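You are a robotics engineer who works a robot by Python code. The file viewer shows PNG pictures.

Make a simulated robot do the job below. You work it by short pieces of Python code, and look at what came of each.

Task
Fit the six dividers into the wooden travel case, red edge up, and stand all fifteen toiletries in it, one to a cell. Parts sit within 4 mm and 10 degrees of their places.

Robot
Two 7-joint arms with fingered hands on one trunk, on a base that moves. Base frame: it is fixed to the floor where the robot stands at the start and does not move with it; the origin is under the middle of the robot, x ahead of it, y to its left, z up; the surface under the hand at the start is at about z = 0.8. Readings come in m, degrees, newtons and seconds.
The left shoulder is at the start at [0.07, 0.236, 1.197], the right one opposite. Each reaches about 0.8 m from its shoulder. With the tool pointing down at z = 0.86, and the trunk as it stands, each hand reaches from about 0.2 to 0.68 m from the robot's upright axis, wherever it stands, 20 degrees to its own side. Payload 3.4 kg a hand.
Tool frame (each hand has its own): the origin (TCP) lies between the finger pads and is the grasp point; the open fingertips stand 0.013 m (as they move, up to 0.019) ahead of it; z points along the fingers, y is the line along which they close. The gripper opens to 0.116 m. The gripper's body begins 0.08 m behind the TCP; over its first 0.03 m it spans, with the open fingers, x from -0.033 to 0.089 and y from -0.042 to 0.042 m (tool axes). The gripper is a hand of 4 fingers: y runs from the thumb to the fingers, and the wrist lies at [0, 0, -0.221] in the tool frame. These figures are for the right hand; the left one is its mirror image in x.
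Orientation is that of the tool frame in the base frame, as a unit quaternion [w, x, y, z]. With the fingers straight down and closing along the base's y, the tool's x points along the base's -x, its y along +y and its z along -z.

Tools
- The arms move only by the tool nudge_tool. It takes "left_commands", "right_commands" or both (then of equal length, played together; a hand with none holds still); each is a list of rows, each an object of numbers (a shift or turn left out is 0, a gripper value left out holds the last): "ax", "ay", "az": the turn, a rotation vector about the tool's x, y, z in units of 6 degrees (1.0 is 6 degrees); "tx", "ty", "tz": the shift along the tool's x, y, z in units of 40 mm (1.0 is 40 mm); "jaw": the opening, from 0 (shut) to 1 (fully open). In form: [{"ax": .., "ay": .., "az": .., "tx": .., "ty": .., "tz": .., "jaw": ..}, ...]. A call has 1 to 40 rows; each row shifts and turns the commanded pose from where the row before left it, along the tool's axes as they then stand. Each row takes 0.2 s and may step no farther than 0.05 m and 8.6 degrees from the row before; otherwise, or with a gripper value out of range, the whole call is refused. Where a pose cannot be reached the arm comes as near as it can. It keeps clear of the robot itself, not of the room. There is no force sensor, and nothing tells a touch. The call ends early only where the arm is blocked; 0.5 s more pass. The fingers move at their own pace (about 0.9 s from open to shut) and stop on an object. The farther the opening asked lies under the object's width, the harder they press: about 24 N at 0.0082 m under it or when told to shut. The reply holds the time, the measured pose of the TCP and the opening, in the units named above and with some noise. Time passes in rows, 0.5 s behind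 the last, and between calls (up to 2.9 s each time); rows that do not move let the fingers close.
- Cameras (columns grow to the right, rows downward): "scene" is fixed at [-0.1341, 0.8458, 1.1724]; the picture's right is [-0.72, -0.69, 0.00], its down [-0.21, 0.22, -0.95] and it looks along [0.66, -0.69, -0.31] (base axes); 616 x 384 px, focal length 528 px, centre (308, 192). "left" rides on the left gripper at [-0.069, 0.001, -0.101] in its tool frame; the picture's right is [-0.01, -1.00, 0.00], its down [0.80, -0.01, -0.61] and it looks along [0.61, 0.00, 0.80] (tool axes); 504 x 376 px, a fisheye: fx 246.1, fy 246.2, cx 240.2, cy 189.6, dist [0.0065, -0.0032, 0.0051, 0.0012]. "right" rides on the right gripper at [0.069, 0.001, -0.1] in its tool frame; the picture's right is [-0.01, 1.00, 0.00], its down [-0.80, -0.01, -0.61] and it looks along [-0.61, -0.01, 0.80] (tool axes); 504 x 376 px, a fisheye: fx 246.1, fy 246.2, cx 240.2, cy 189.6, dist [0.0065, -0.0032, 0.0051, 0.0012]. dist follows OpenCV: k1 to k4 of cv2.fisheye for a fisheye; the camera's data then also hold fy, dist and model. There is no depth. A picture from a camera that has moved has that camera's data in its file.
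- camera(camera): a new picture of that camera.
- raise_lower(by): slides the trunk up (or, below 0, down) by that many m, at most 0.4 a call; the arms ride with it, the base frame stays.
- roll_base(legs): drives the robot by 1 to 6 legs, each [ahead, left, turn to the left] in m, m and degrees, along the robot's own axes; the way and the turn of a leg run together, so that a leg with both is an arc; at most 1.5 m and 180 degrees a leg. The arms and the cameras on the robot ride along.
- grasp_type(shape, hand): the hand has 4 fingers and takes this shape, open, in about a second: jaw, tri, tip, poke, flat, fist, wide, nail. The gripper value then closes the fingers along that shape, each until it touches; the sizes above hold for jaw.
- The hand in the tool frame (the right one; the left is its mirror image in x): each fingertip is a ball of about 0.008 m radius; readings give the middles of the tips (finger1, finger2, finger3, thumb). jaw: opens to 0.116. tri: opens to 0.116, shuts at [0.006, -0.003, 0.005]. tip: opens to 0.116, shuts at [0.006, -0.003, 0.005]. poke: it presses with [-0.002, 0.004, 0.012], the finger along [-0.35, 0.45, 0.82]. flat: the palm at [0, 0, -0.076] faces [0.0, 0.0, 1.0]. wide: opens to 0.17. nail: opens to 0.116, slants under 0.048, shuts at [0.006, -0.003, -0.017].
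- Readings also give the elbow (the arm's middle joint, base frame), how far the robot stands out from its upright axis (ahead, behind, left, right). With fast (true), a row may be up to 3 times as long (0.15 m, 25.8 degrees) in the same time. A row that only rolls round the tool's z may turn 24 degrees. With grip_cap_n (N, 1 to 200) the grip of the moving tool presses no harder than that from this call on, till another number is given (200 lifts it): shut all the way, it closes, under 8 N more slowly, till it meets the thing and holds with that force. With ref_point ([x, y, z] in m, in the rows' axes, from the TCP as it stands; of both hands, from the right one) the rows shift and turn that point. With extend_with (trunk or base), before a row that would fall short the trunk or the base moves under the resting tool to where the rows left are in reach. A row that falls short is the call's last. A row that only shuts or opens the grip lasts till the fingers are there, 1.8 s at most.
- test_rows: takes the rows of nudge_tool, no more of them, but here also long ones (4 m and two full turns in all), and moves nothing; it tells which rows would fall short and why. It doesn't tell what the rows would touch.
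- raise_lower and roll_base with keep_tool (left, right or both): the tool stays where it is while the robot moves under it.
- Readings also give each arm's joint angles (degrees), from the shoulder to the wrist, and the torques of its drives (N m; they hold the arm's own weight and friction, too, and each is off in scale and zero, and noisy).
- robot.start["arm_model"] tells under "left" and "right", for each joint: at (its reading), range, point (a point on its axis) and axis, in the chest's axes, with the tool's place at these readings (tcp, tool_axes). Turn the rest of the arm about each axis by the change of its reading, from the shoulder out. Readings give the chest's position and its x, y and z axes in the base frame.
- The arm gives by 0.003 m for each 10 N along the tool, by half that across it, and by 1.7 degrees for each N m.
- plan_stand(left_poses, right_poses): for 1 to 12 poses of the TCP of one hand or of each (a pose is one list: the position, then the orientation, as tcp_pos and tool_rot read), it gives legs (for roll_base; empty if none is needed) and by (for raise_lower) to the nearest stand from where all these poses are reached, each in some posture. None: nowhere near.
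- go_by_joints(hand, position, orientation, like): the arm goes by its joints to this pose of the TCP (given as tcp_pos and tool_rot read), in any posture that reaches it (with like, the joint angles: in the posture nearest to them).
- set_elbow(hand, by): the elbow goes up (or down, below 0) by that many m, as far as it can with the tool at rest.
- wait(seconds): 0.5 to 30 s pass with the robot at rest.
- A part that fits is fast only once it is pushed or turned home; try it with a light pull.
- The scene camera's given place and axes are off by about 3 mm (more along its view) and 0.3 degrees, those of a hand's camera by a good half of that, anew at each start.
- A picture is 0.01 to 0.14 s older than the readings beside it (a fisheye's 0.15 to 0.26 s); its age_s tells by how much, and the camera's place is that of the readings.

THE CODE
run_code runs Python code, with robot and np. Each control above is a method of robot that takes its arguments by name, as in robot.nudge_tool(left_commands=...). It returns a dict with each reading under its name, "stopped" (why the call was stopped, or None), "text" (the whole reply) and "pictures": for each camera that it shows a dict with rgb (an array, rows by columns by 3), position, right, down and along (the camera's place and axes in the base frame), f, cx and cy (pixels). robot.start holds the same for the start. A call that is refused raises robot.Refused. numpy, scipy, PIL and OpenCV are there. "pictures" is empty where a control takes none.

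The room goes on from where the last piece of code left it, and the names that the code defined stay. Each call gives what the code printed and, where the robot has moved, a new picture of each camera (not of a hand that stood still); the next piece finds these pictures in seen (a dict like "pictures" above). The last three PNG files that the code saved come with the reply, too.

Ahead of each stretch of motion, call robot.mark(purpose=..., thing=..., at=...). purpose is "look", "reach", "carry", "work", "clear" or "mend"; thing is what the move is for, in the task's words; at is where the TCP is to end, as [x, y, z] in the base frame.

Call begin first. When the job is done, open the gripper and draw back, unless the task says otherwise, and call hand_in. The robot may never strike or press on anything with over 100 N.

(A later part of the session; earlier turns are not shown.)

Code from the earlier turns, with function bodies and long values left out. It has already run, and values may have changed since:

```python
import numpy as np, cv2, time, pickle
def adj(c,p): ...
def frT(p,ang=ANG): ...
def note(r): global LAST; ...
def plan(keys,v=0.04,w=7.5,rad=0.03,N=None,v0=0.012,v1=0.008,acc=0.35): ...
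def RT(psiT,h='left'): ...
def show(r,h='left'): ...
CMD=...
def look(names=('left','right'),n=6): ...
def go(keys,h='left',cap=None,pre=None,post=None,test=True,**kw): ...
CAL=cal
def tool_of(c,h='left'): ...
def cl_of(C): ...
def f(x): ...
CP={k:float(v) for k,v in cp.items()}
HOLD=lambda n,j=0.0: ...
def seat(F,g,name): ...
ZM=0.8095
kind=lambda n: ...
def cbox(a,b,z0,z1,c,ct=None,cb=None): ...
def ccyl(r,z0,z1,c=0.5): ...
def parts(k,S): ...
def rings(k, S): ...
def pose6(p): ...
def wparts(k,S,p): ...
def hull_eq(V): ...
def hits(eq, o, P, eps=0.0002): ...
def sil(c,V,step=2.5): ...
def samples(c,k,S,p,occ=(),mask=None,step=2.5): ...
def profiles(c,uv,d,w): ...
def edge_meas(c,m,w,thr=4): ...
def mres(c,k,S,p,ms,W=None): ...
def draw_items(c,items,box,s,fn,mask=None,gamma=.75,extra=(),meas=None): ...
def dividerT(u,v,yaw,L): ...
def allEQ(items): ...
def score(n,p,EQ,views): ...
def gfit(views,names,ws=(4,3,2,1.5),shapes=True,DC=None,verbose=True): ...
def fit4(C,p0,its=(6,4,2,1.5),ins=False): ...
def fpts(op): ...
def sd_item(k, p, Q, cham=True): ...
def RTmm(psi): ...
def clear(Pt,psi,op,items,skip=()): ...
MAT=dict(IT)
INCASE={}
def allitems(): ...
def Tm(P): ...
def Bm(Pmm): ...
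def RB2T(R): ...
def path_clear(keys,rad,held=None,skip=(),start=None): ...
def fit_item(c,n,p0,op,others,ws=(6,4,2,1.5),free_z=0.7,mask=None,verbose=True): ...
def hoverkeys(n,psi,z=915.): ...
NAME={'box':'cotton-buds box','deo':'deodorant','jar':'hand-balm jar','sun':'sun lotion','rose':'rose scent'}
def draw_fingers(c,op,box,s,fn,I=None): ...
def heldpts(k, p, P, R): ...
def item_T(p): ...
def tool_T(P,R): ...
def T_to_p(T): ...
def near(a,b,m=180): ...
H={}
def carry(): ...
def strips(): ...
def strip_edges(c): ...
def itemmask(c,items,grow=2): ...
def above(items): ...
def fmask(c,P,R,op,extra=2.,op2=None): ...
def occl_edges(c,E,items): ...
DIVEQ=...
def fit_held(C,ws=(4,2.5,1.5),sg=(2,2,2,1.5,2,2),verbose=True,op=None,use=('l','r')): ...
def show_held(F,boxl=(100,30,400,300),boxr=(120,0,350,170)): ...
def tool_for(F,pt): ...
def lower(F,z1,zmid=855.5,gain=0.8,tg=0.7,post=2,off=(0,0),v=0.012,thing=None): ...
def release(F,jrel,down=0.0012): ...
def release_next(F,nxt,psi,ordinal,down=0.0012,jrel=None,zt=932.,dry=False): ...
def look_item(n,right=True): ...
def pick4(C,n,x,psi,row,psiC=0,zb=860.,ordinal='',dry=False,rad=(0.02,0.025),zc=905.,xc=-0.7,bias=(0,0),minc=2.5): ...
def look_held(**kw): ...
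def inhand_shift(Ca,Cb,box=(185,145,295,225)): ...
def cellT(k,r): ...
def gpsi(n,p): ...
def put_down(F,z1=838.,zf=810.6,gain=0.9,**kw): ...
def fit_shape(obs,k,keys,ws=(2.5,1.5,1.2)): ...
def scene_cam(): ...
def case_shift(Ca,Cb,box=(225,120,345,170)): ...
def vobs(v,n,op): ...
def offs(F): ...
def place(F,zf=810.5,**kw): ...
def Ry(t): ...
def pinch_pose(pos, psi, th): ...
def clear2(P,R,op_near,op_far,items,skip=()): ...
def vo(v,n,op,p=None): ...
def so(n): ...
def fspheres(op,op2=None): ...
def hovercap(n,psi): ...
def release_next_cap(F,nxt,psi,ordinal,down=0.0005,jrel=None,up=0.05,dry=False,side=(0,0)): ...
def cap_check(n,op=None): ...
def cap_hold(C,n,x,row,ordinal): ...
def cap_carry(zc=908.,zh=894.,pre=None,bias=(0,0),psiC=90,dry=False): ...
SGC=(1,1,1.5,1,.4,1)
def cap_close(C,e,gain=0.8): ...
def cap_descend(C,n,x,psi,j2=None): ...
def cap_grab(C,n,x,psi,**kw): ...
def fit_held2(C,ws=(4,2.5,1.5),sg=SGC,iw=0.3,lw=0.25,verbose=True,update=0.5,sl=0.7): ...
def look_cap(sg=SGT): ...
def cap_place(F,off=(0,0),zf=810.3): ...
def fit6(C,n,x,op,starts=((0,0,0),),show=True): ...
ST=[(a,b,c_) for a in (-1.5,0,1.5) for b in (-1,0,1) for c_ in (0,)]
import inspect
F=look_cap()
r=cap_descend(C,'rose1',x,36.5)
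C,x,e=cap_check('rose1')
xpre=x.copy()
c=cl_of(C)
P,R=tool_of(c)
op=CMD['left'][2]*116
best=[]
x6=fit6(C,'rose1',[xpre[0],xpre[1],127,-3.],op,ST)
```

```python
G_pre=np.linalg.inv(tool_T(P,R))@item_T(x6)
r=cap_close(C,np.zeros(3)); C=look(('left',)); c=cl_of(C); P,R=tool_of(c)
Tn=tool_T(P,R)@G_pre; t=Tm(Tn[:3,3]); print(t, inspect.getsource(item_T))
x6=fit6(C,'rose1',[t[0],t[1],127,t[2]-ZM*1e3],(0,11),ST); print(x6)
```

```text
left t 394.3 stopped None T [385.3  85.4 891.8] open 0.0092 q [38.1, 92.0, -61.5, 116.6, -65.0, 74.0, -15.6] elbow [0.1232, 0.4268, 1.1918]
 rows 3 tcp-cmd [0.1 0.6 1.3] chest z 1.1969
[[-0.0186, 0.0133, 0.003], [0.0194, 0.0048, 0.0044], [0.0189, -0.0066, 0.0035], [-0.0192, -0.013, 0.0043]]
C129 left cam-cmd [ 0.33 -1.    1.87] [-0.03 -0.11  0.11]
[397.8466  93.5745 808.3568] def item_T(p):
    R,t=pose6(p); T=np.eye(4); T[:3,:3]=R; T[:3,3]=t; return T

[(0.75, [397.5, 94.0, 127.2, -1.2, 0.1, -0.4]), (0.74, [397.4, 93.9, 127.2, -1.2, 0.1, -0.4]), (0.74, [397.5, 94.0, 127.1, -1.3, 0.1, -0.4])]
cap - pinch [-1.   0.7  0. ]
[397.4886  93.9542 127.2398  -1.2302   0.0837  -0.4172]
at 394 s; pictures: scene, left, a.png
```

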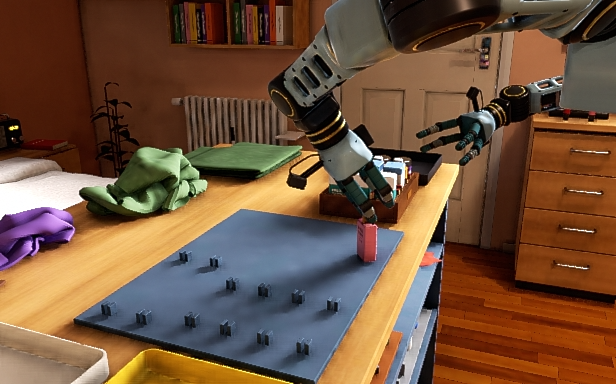

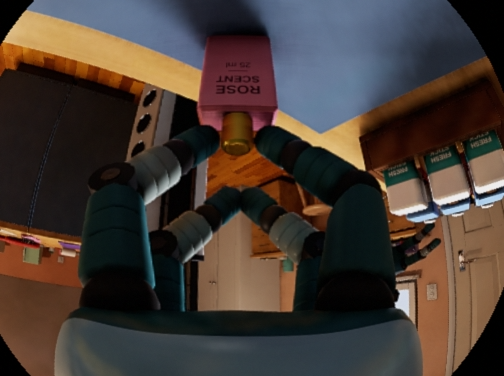

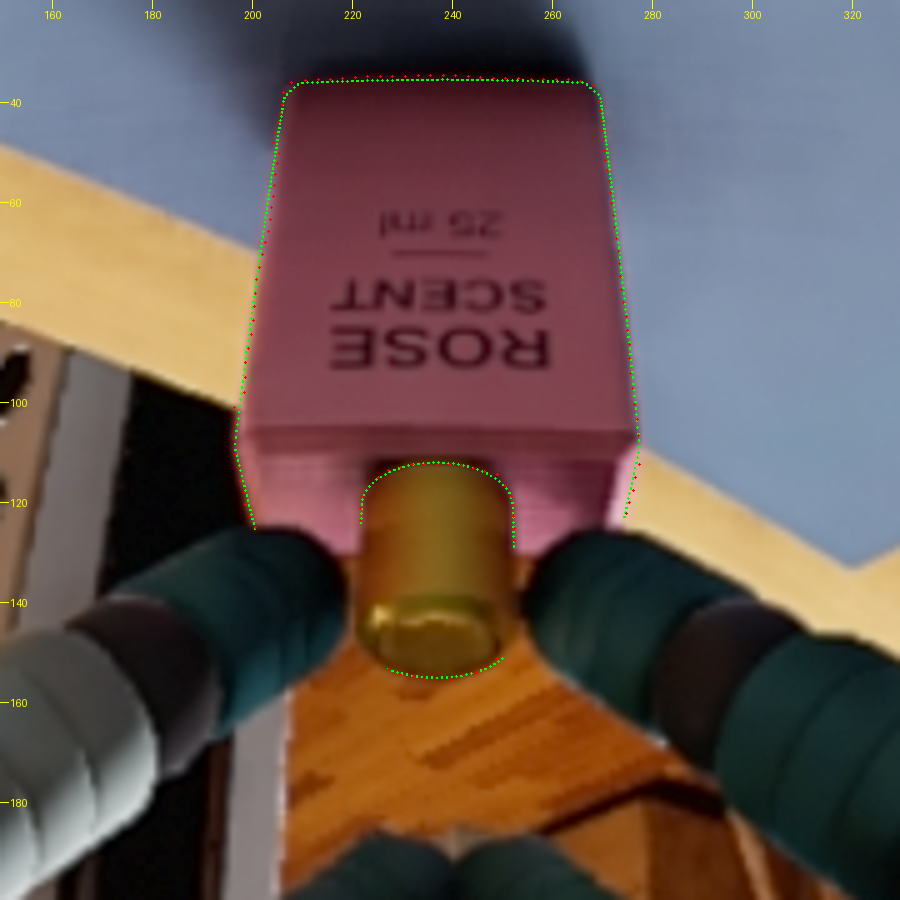

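```python
rr=robot.camera(camera='left'); print(rr['text'][:1500])
C=look(('left',)); c=cl_of(C); P,R=tool_of(c)
Tn=tool_T(P,R)@G_pre; t=Tm(Tn[:3,3]); print(t)
x6=fit6(C,'rose1',[t[0],t[1],127,t[2]-ZM*1e3],(0,11),ST); print(x6)
```

```text
taken
C130 left cam-cmd [ 0.33 -1.    1.87] [-0.03 -0.11  0.11]
[397.8466  93.5745 808.3568]
[(0.74, [397.5, 94.0, 127.2, -1.2, 0.1, -0.4]), (0.73, [397.4, 93.9, 127.3, -1.2, 0.1, -0.4]), (0.73, [397.5, 94.0, 127.1, -1.3, 0.1, -0.4])]
cap - pinch [-1.   0.7 -0. ]
[397.5036  93.9735 127.2153  -1.2295   0.0977  -0.4298]
at 394 s; pictures: a.png
```

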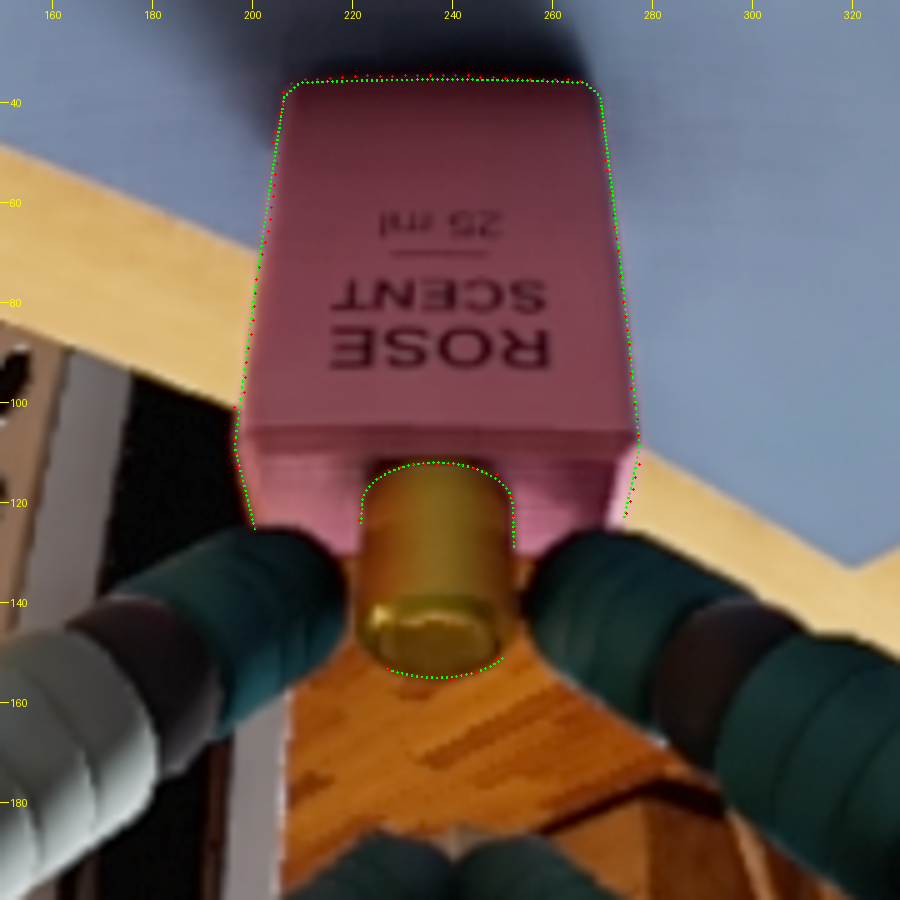

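```python
r=robot.wait(seconds=0.5); print(r['left_fingertips'], [ (k,r[k]) for k in r if 'open' in k])
C=look(('left',)); c=cl_of(C); P,R=tool_of(c)
Tn=tool_T(P,R)@G_pre; t=Tm(Tn[:3,3]); print(t)
x6=fit6(C,'rose1',[t[0],t[1],127,t[2]-ZM*1e3],(0,11),ST); print(x6)
```

```text
[[-0.0186, 0.0133, 0.003], [0.0183, 0.0038, 0.0036], [0.0189, -0.0066, 0.0035], [-0.0189, -0.0123, 0.0046]] [('left_opening', 0.0091), ('right_opening', 0.1157)]
C131 left cam-cmd [ 0.4  -1.01  1.69] [-0.01 -0.07  0.11]
[397.8636  93.5872 808.1787]
[(0.73, [397.1, 93.4, 127.1, -1.1, -0.4, 0.2]), (0.72, [397.1, 93.4, 127.1, -1.1, -0.4, 0.2]), (0.71, [397.9, 94.0, 127.4, -1.1, 0.1, -0.4])]
cap - pinch [-1.2  0.6 -0.3]
[397.0599  93.3675 127.1385  -1.0762  -0.3909   0.1722]
at 395 s; pictures: scene, a.png
```

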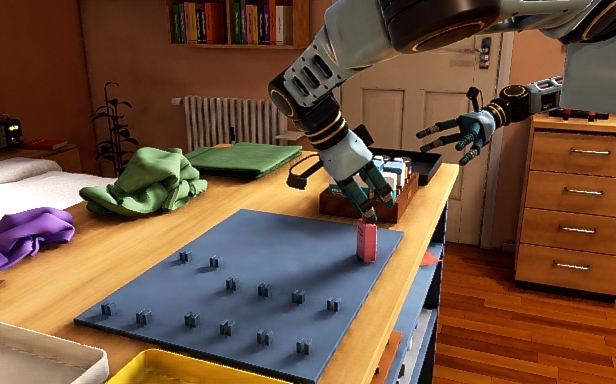

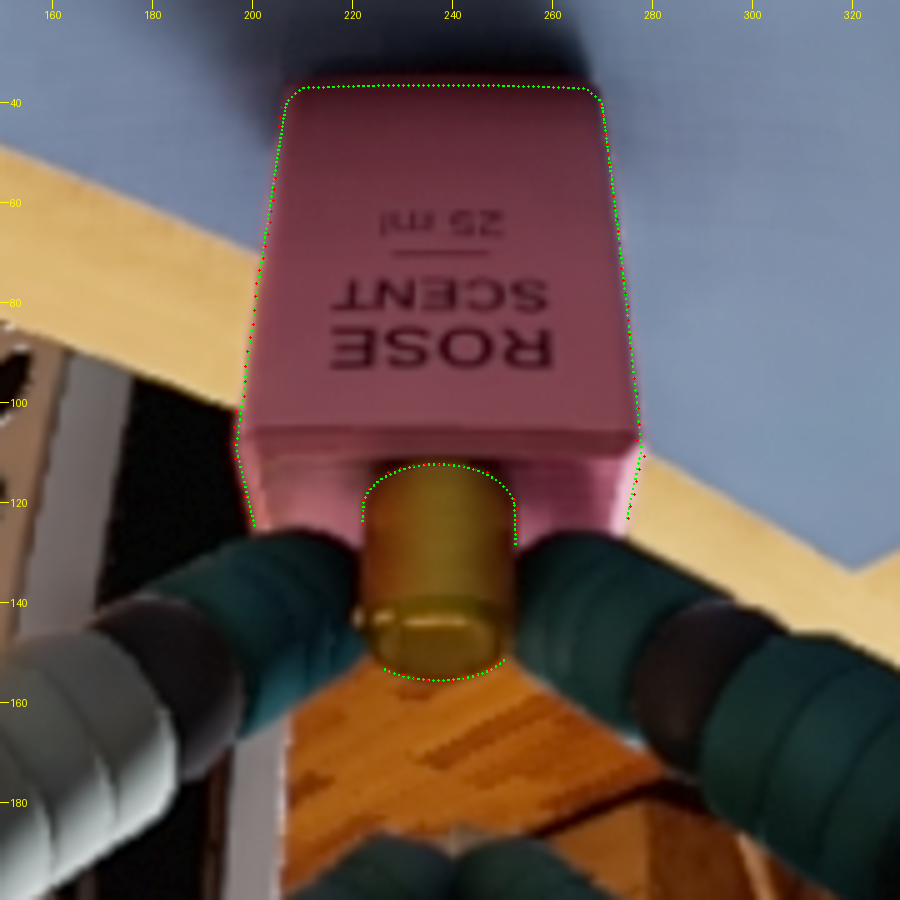

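```python
x6=np.array([397.7,93.8,127.3,-1.1,0.0,-0.25])
cap_hold(C,'rose1',x6,-1,'third'); H['G0']=H['G']; print((H['G'][:3,3]*1e3).round(1))
r=cap_carry(zh=896,zc=910,bias=(0,0)); print(r and r['stopped'])
F=look_cap(sg=SGC); print((F['G'][:3,3]*1e3).round(1))
```

```text
[-59.    1.1  61.5]
carry (np.float64(12.7), 'box2', array([ 421., -154.,  980.]))
left t 398.2 stopped None T [ 420.6 -153.2  977.4] open 0.0087 q [55.8, 61.1, -60.3, 129.5, -100.6, 66.0, 85.5] elbow [0.2365, 0.3808, 1.1208]
 rows 16 tcp-cmd [-0.3  1.3 -2.4] chest z 1.1952
None
C132 left cam-cmd [ 0.84  0.39 -1.97] [ 0.21 -0.04  0.21]
C132 right cam-cmd [-0.26  0.96  0.41] [ 0.13 -0.29  0.14]
dl [ 0.6  0.2 -1.3 -0.1 -0.5  1. ] dr [ 1.5  0.5 -1.1 -3.2 -0.4  0. ] slip [ 0.1 -1.  -0.2 -0.7  0.7 -0.1] n {'l': (30, 115, 232), 'r': (87, 36, 293)} max lm [0.9 0.3 0.1 0.1]
rose1 foot-cell u 2.2 v 3.7, foot z 894.5, yaw 0.1, tilt 0.9 -0.8 torq [11.54, 2.31, 3.83, 1.85] open 0.0087
[-60.6   0.4  60.7]
at 398 s; pictures: scene, left, held.png
```

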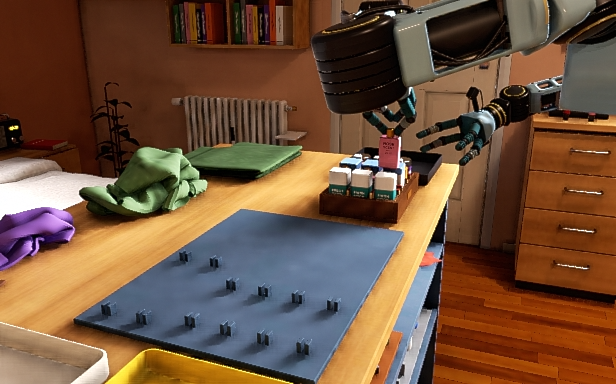

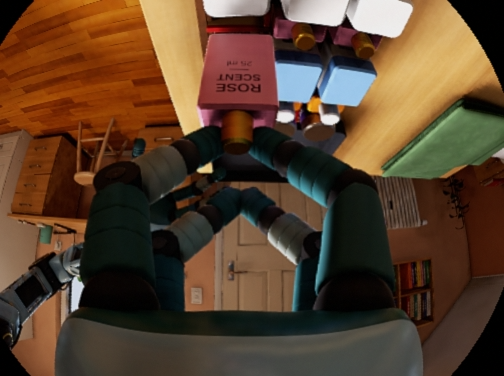

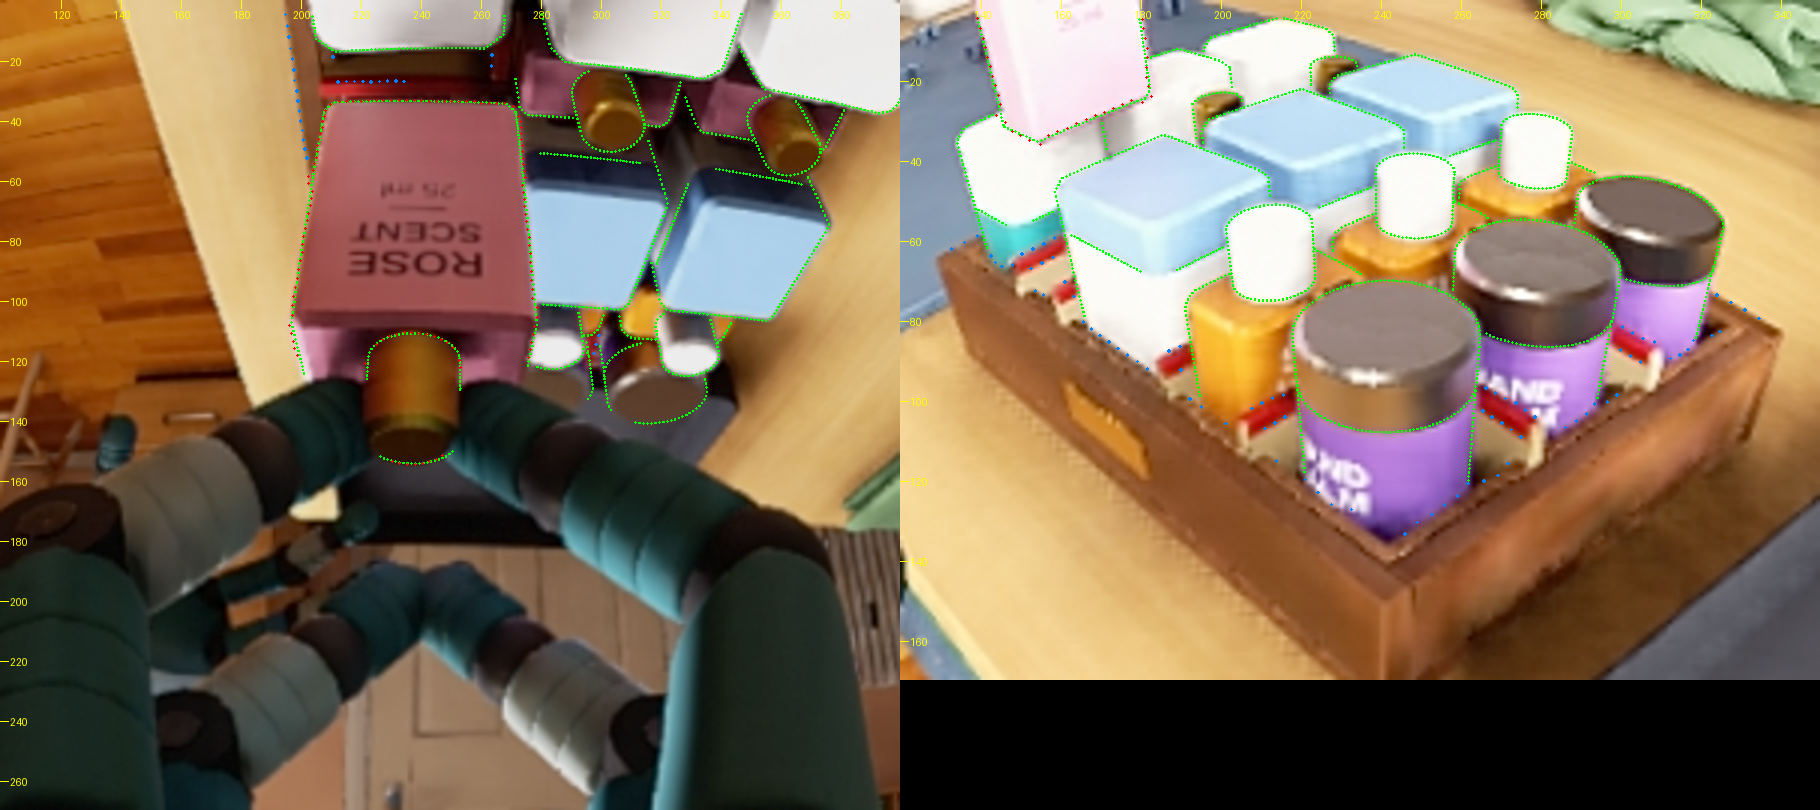

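```python
H['G0']=F['G']
r=lower(F,858.5,zmid=888.,gain=0.75,tg=0.5,post=2,off=(0.5,0)); print(r['stopped']); F=look_cap(); print(offs(F))
```

```text
left t 400.0 stopped None T [ 419.7 -156.5  941.1] open 0.0086 q [51.7, 60.4, -62.8, 127.5, -104.8, 62.0, 83.9] elbow [0.2314, 0.3772, 1.1074]
 rows 8 tcp-cmd [-1.8 -1.5 -1.5] chest z 1.1952
None
C133 left cam-cmd [-0.63 -2.19 -0.29] [0.16 0.28 0.16]
C133 right cam-cmd [-0.29  0.89  0.32] [ 0.14 -0.29  0.15]
dl [ 0.9 -1.2 -1.  -0.3  0.1  0.4] dr [ 1.4  0.4 -1.  -3.  -0.4  0.1] slip [ 0.1 -0.2  0.2 -0.   0.   0. ] n {'l': (21, 79, 239), 'r': (82, 40, 288)} max lm [0.4 0.2 0.3 0.1]
rose1 foot-cell u 0.7 v 0.5, foot z 857.6, yaw 0.2, tilt 0.6 -0.1 torq [11.93, 1.89, 3.78, 1.94] open 0.0086
0.8388894397226461
at 400 s; pictures: scene, left, held.png
```

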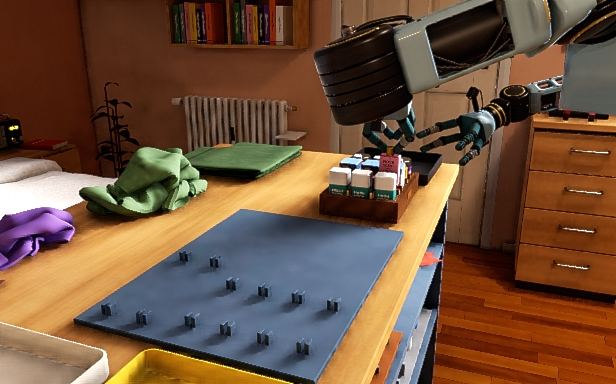

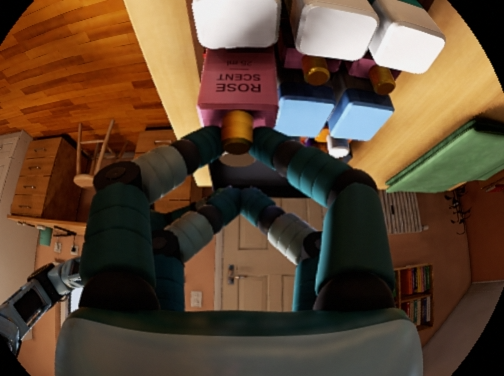

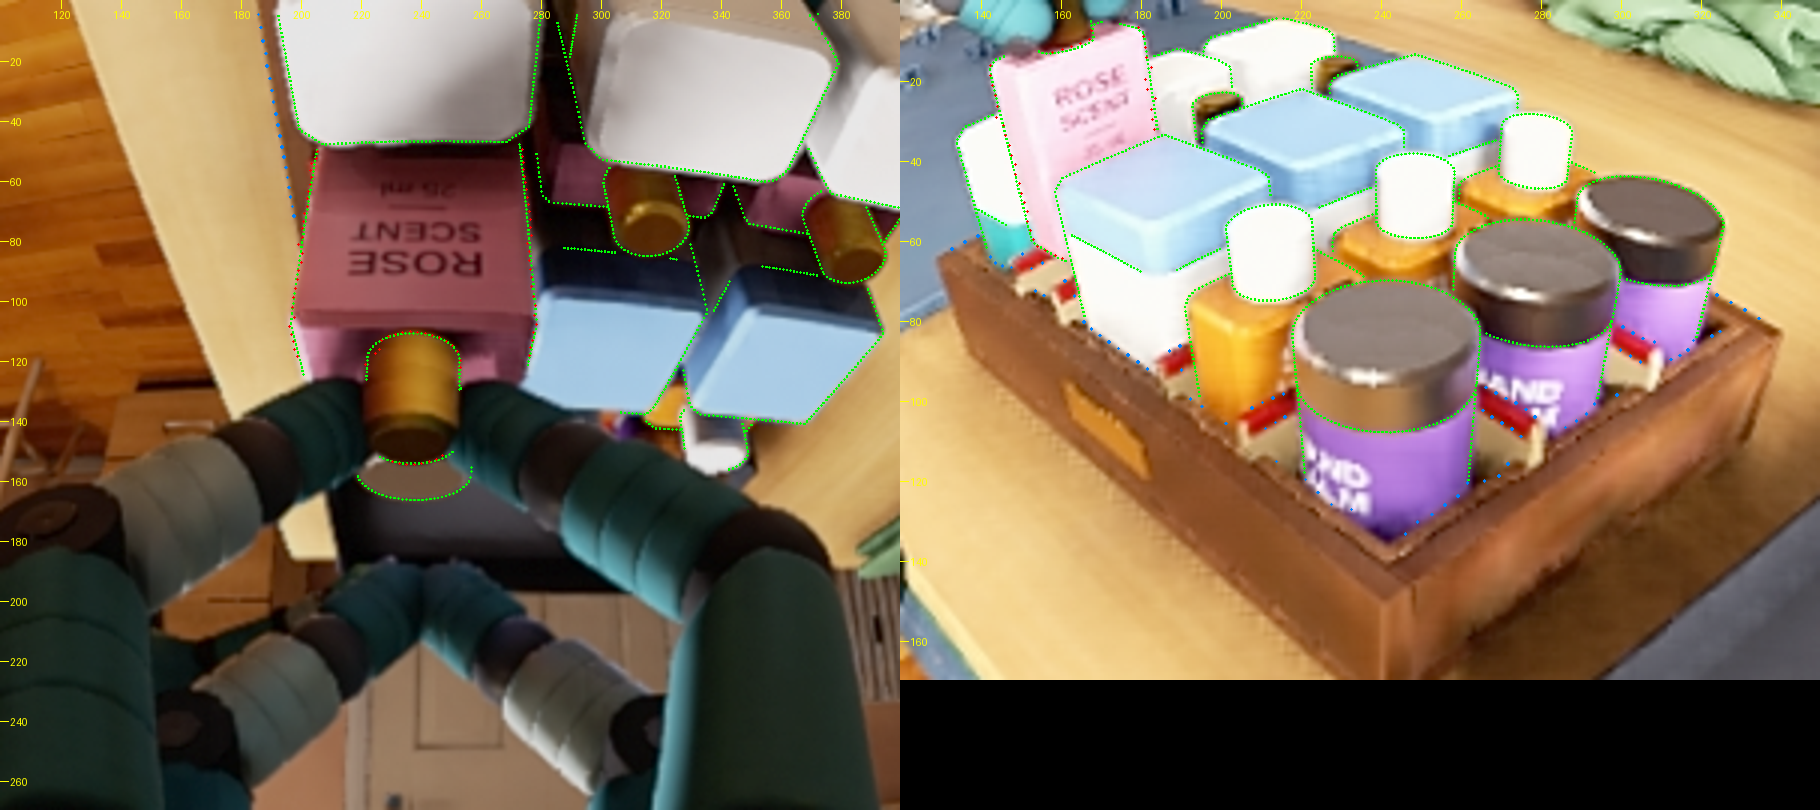

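```python
r=lower(F,838.,zmid=855.,gain=0.4,tg=0.3,post=2,v=0.007); print(r['stopped']); F=look_cap(); print(offs(F))
```

```text
left t 401.3 stopped None T [ 420.8 -156.8  922.2] open 0.0086 q [49.4, 60.6, -64.0, 126.6, -106.9, 59.1, 82.6] elbow [0.2308, 0.3819, 1.102]
 rows 6 tcp-cmd [-0.8 -1.   0.3] chest z 1.1952
None
C134 left cam-cmd [-0.84 -0.12  1.09] [-0.16 -0.17 -0.02]
C134 right cam-cmd [-0.25  0.98  0.42] [ 0.14 -0.3   0.15]
dl [ 1.   0.2 -0.6 -0.9  1.5  0.2] dr [ 1.3  0.8 -0.9 -2.1 -0.1  0.5] slip [-0.  -0.2  0.1 -0.   0.  -0. ] n {'l': (14, 55, 269), 'r': (80, 29, 287)} max lm [0.4 0.2 0.3 0.1]
rose1 foot-cell u 1.1 v 0.4, foot z 839.5, yaw 0.1, tilt 0.2 -0.3 torq [11.35, 2.12, 3.73, 2.11] open 0.0086
1.2010497910172702
at 401 s; pictures: scene, left, held.png
```

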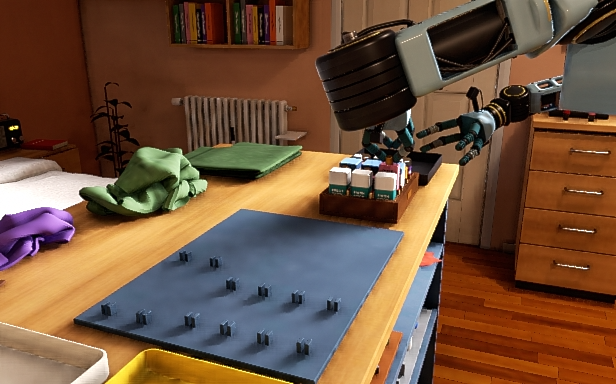

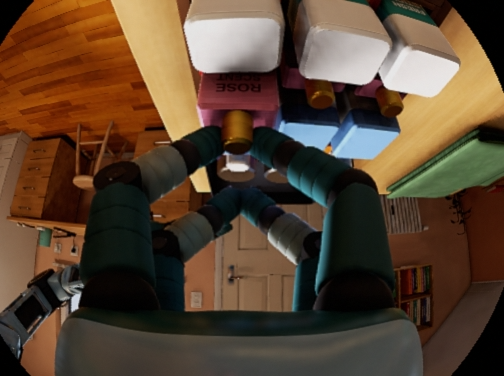

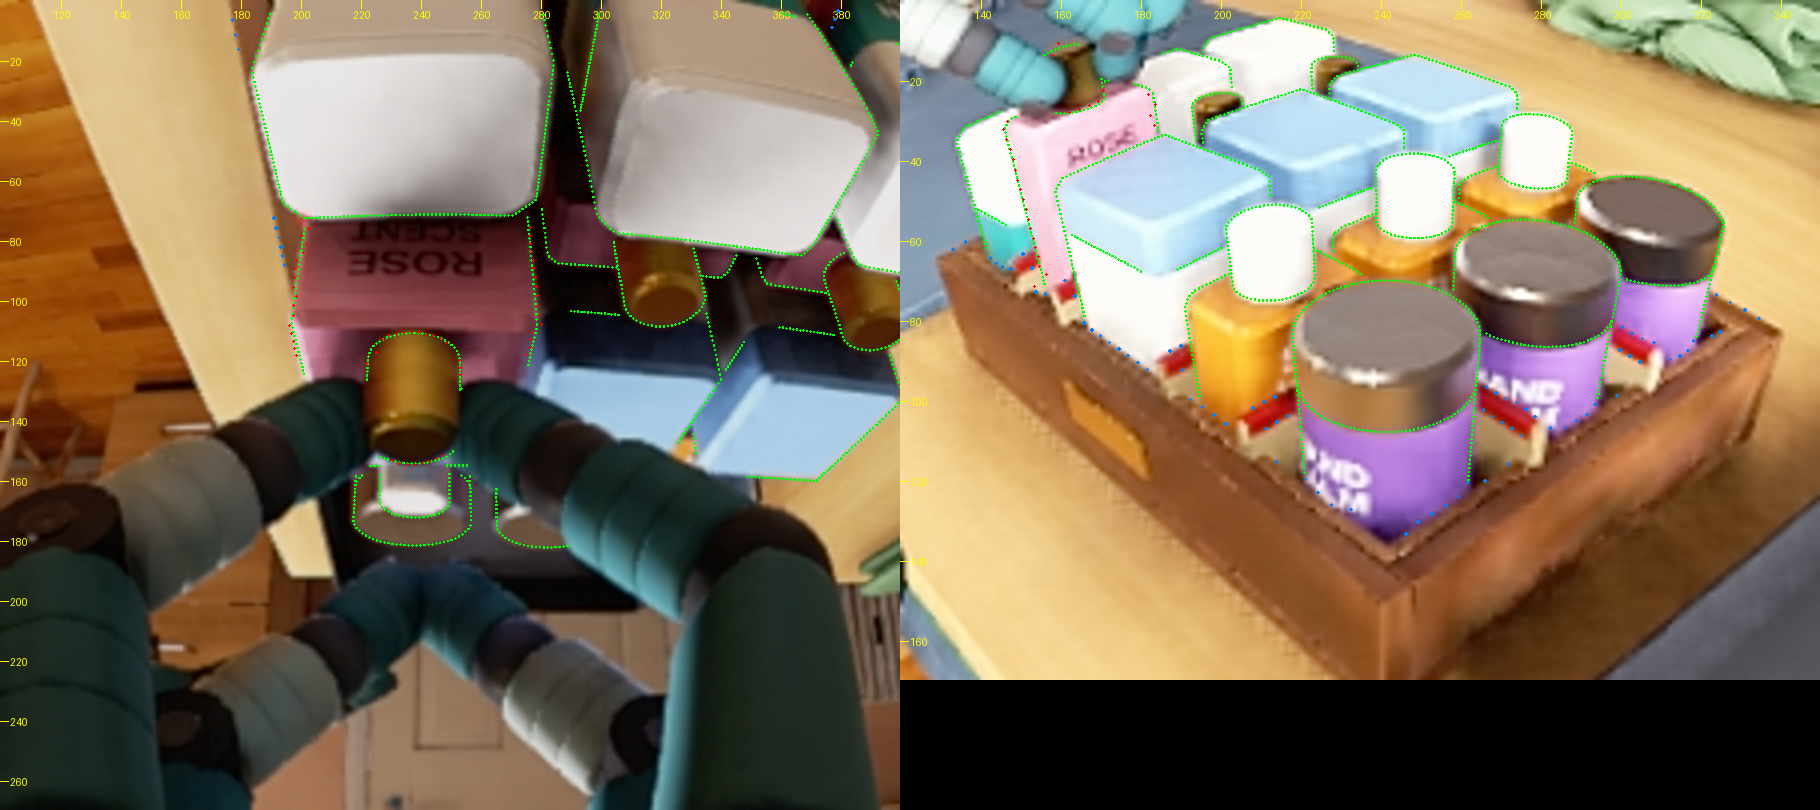

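```python
r=lower(F,810.8,zmid=830.,gain=0.4,tg=0.3,post=2); print(r['stopped']); F=look_cap(); print(offs(F))
```

```text
left t 403.0 stopped None T [ 419.8 -156.   893.3] open 0.0087 q [46.3, 59.7, -66.0, 124.5, -110.5, 55.9, 81.6] elbow [0.2267, 0.3775, 1.093]
 rows 8 tcp-cmd [-1.8 -0.5 -1.6] chest z 1.1952
None
C135 left cam-cmd [-1.6  -0.64 -0.45] [ 0.13 -0.1   0.02]
C135 right cam-cmd [-0.37  0.92  0.42] [ 0.14 -0.3   0.15]
dl [ 0.8 -1.1  0.8 -0.6 -0.7 -0.1] dr [ 1.5  0.3 -0.9 -3.3 -0.4  0.2] slip [ 0.1 -0.  -0.  -0.  -0.  -0. ] n {'l': (53, 1, 275), 'r': (82, 8, 257)} max lm [0.4 0.5 0.8 0.1]
rose1 foot-cell u -0.2 v -0.9, foot z 809.0, yaw 0.1, tilt 0.2 -0.3 torq [10.44, 2.74, 3.19, 2.36] open 0.0087
0.9296424922474773
at 403 s; pictures: scene, left, held.png
```

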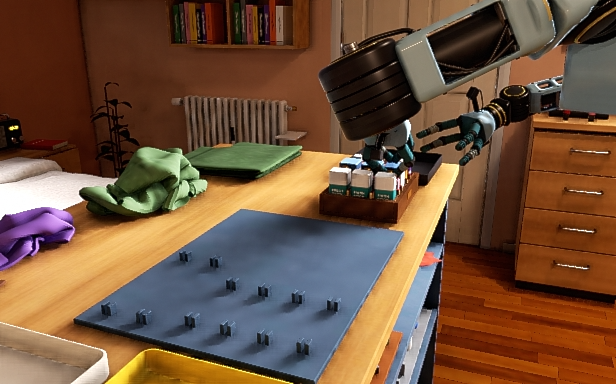

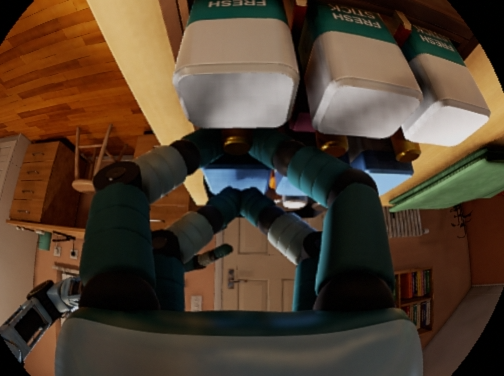

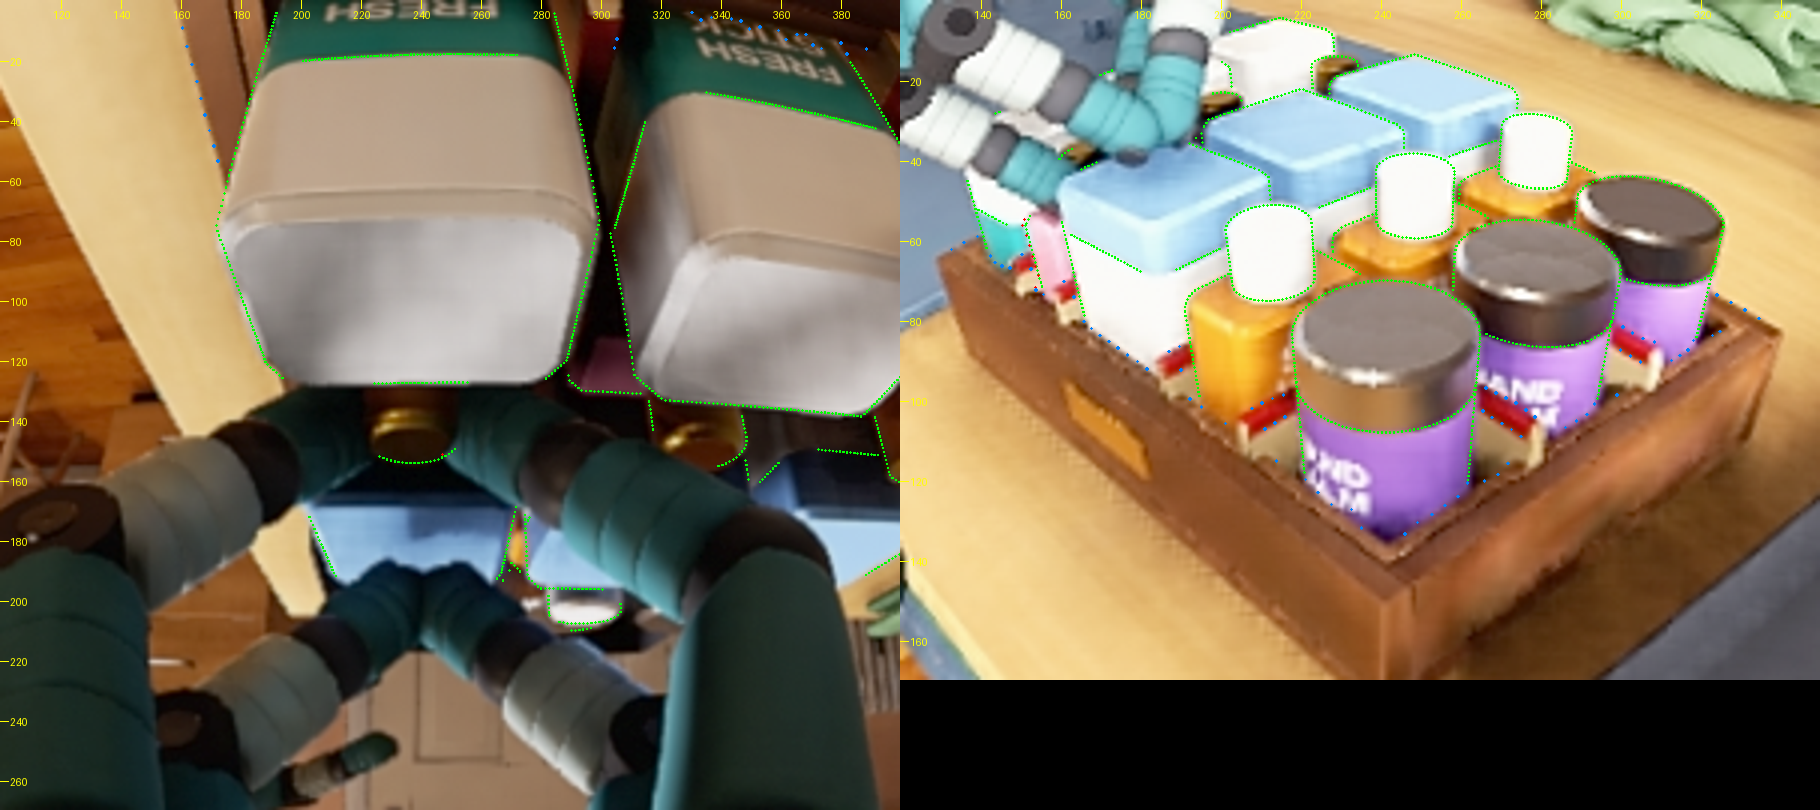

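```python
print(CMD['right'], Tm(CMD['right'][0]), RB2T(CMD['right'][1]))
print(RB2T(F['R']))
```

```text
[array([ 0.4492, -0.1818,  0.8948]), array([[ 0.1281,  0.9397,  0.3171],
       [ 0.352 , -0.342 ,  0.8713],
       [ 0.9272,  0.    , -0.3746]]), 1.0] [ 348.3333 -336.8625  894.7957] [[ 0.2507  0.7431  0.6204]
 [ 0.2784 -0.6691  0.689 ]
 [ 0.9272  0.     -0.3746]]
[[ 0.0126 -0.9999  0.0029]
 [-0.8302 -0.0121 -0.5573]
 [ 0.5573  0.0047 -0.8303]]
at 403 s; pictures: none, as the robot has not moved
```

```python
P,R=F['P'],F['R']; jrel=21.5/116
def retreat(uvz,th,dR=(-0.03,-0.02,0.10),thr=15):
    Pe=Bm(uvz); Re=RT(90+CP['yaw'])@Ry(th)
    kl=[(P,R,jrel),(P+[0,0,0.035],R,jrel),(P+[0,0,0.06],R,jrel+0.1),(Pe,Re,1.0)]
    rl=plan(kl,rad=[0.005,0.02])
    Pr,Rr,jr=CMD['right']; Pr2=Pr+frT(dR); Rr2=Rr@Ry(thr)
    rr=plan([(Pr,Rr,1.0),(Pr2,Rr2,1.0)],N=len(rl))
    t=robot.test_rows(left_commands=rl,right_commands=rr)['text']
    print(uvz,th,len(rl),path_clear(kl[1:],[0.005,0.02],start=kl[0],skip=['rose1']),RB2T(Rr2)[:,2].round(2),t)
    return kl,rl,rr,Pr2,Rr2
for uvz,th in [((450,-110,1030),5),((450,-110,1020),12),((450,-100,1040),10)]:
    for thr in (15,-15):
        retreat(uvz,th,thr=thr)
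```

```text
(450, -110, 1030) 5 10 (np.float64(2.9), 'rose2', array([ 421., -157.,  893.])) [ 0.66  0.74 -0.12] every row is in reach
left fingertips at the last pose, as now bent (base frame): [[0.439, 0.079, 1.025], [0.462, 0.047, 1.027], [0.471, 0.051, 1.027], [0.461, 0.087, 1.025]]
right fingertips at the last pose, as now bent (base frame): [[0.493, -0.227, 1.013], [0.492, -0.232, 0.975], [0.368, -0.186, 0.975], [0.369, -0.182, 1.013]]
(450, -110, 1030) 5 10 (np.float64(2.9), 'rose2', array([ 421., -157.,  893.])) [ 0.53  0.59 -0.6 ] every row is in reach
left fingertips at the last pose, as now bent (base frame): [[0.439, 0.079, 1.025], [0.462, 0.047, 1.027], [0.471, 0.051, 1.027], [0.461, 0.087, 1.025]]
right fingertips at the last pose, as now bent (base frame): [[0.496, -0.22, 1.007], [0.488, -0.241, 0.976], [0.364, -0.196, 0.976], [0.372, -0.174, 1.007]]
(450, -110, 1020) 12 9 (np.float64(2.9), 'rose2', array([ 421., -157.,  893.])) [ 0.66  0.74 -0.12] every row is in reach
left fingertips at the last pose, as now bent (base frame): [[0.44, 0.078, 1.013], [0.462, 0.047, 1.02], [0.47, 0.051, 1.02], [0.461, 0.086, 1.013]]
right fingertips at the last pose, as now bent (base frame): [[0.493, -0.228, 1.013], [0.492, -0.232, 0.975], [0.368, -0.187, 0.975], [0.369, -0.182, 1.013]]
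(450, -110, 1020) 12 9 (np.float64(2.9), 'rose2', array([ 421., -157.,  893.])) [ 0.53  0.59 -0.6 ] every row is in reach
left fingertips at the last pose, as now bent (base frame): [[0.44, 0.078, 1.013], [0.462, 0.047, 1.02], [0.47, 0.051, 1.02], [0.461, 0.086, 1.013]]
right fingertips at the last pose, as now bent (base frame): [[0.496, -0.22, 1.007], [0.488, -0.241, 0.976], [0.364, -0.196, 0.976], [0.372, -0.175, 1.007]]
(450, -100, 1040) 10 9 (np.float64(2.9), 'rose2', array([ 421., -157.,  893.])) [ 0.66  0.74 -0.12] every row is in reach
left fingertips at the last pose, as now bent (base frame): [[0.436, 0.088, 1.034], [0.458, 0.056, 1.039], [0.467, 0.06, 1.039], [0.457, 0.096, 1.034]]
right fingertips at the last pose, as now bent (base frame): [[0.493, -0.228, 1.013], [0.492, -0.232, 0.975], [0.368, -0.187, 0.975], [0.369, -0.182, 1.013]]
(450, -100, 1040) 10 9 (np.float64(2.9), 'rose2', array([ 421., -157.,  893.])) [ 0.53  0.59 -0.6 ] every row is in reach
left fingertips at the last pose, as now bent (base frame): [[0.436, 0.088, 1.034], [0.458, 0.056, 1.039], [0.467, 0.06, 1.039], [0.457, 0.096, 1.034]]
right fingertips at the last pose, as now bent (base frame): [[0.496, -0.22, 1.007], [0.488, -0.241, 0.976], [0.364, -0.196, 0.976], [0.372, -0.175, 1.007]]
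at 403 s; pictures: scene
```

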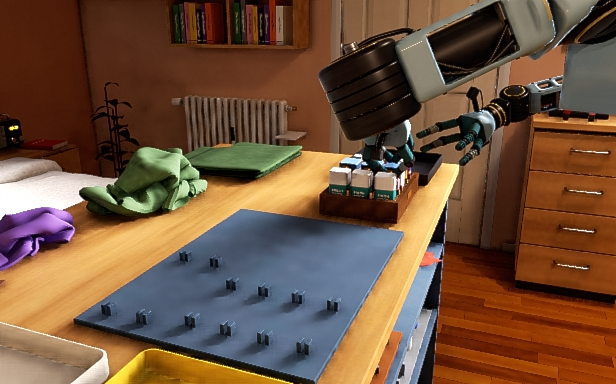

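```python
kl,rl,rr,Pr2,Rr2=retreat((450,-110,1030),5,dR=(-0.03,-0.03,0.08),thr=0)
CMD['left']=[P,R,0.0]
robot.mark(purpose='clear',thing='third '+NAME['rose'],at=kl[-1][0].tolist())
go([],post=[dict(jaw=jrel)]); INCASE['rose1']=cellT('rose',-1)
r=note(robot.nudge_tool(left_commands=rl+HOLD(2,1.0),right_commands=rr+HOLD(2,1.0)))
CMD['left']=list(kl[-1]); CMD['right']=[Pr2,Rr2,1.0]; show(r,'left'); show(r,'right'); print(r['stopped'])
C=look(('left','right','scene'))
draw_items(cl_of(C),INCASE,(100,0,400,300),4,'l.png',extra=DIVEQ)
draw_items(adj(C['right'],CAL['r']),INCASE,(130,10,350,200),6,'r.png',extra=DIVEQ)
print(len(INCASE),MAT)
```

```text
(450, -110, 1030) 5 10 (np.float64(2.9), 'rose2', array([ 421., -157.,  893.])) [ 0.62  0.69 -0.37] every row is in reach
left fingertips at the last pose, as now bent (base frame): [[0.439, 0.079, 1.025], [0.462, 0.047, 1.027], [0.471, 0.051, 1.027], [0.461, 0.087, 1.025]]
right fingertips at the last pose, as now bent (base frame): [[0.499, -0.232, 0.99], [0.494, -0.246, 0.955], [0.37, -0.2, 0.955], [0.375, -0.187, 0.99]]
left t 404.4 stopped None T [ 419.7 -156.   892.8] open 0.0239 q [46.2, 59.7, -66.0, 124.5, -110.6, 55.9, 81.6] elbow [0.2235, 0.3784, 1.0951]
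 rows 1 tcp-cmd [-1.   0.6 -0.4] chest z 1.1952
left t 407.1 stopped None T [ 448.4 -110.  1030.2] open 0.1149 q [75.2, 46.7, -63.2, 115.7, -92.5, 103.6, 88.7] elbow [0.3023, 0.3352, 1.157]
right t 407.1 stopped None T [ 318.1 -367.4  976.5] open 0.1157 q [5.1, 84.4, -31.5, 127.5, 143.9, -26.3, 5.4] elbow [0.1326, -0.5887, 1.158]
None
C136 left cam-cmd [-0.82 -1.04  1.06] [ 0.03 -0.16 -0.21]
C136 right cam-cmd [-1.12  0.26  0.85] [ 0.19 -0.29  0.12]
15 {}
at 407 s; pictures: scene, right, left, l.png, r.png
```

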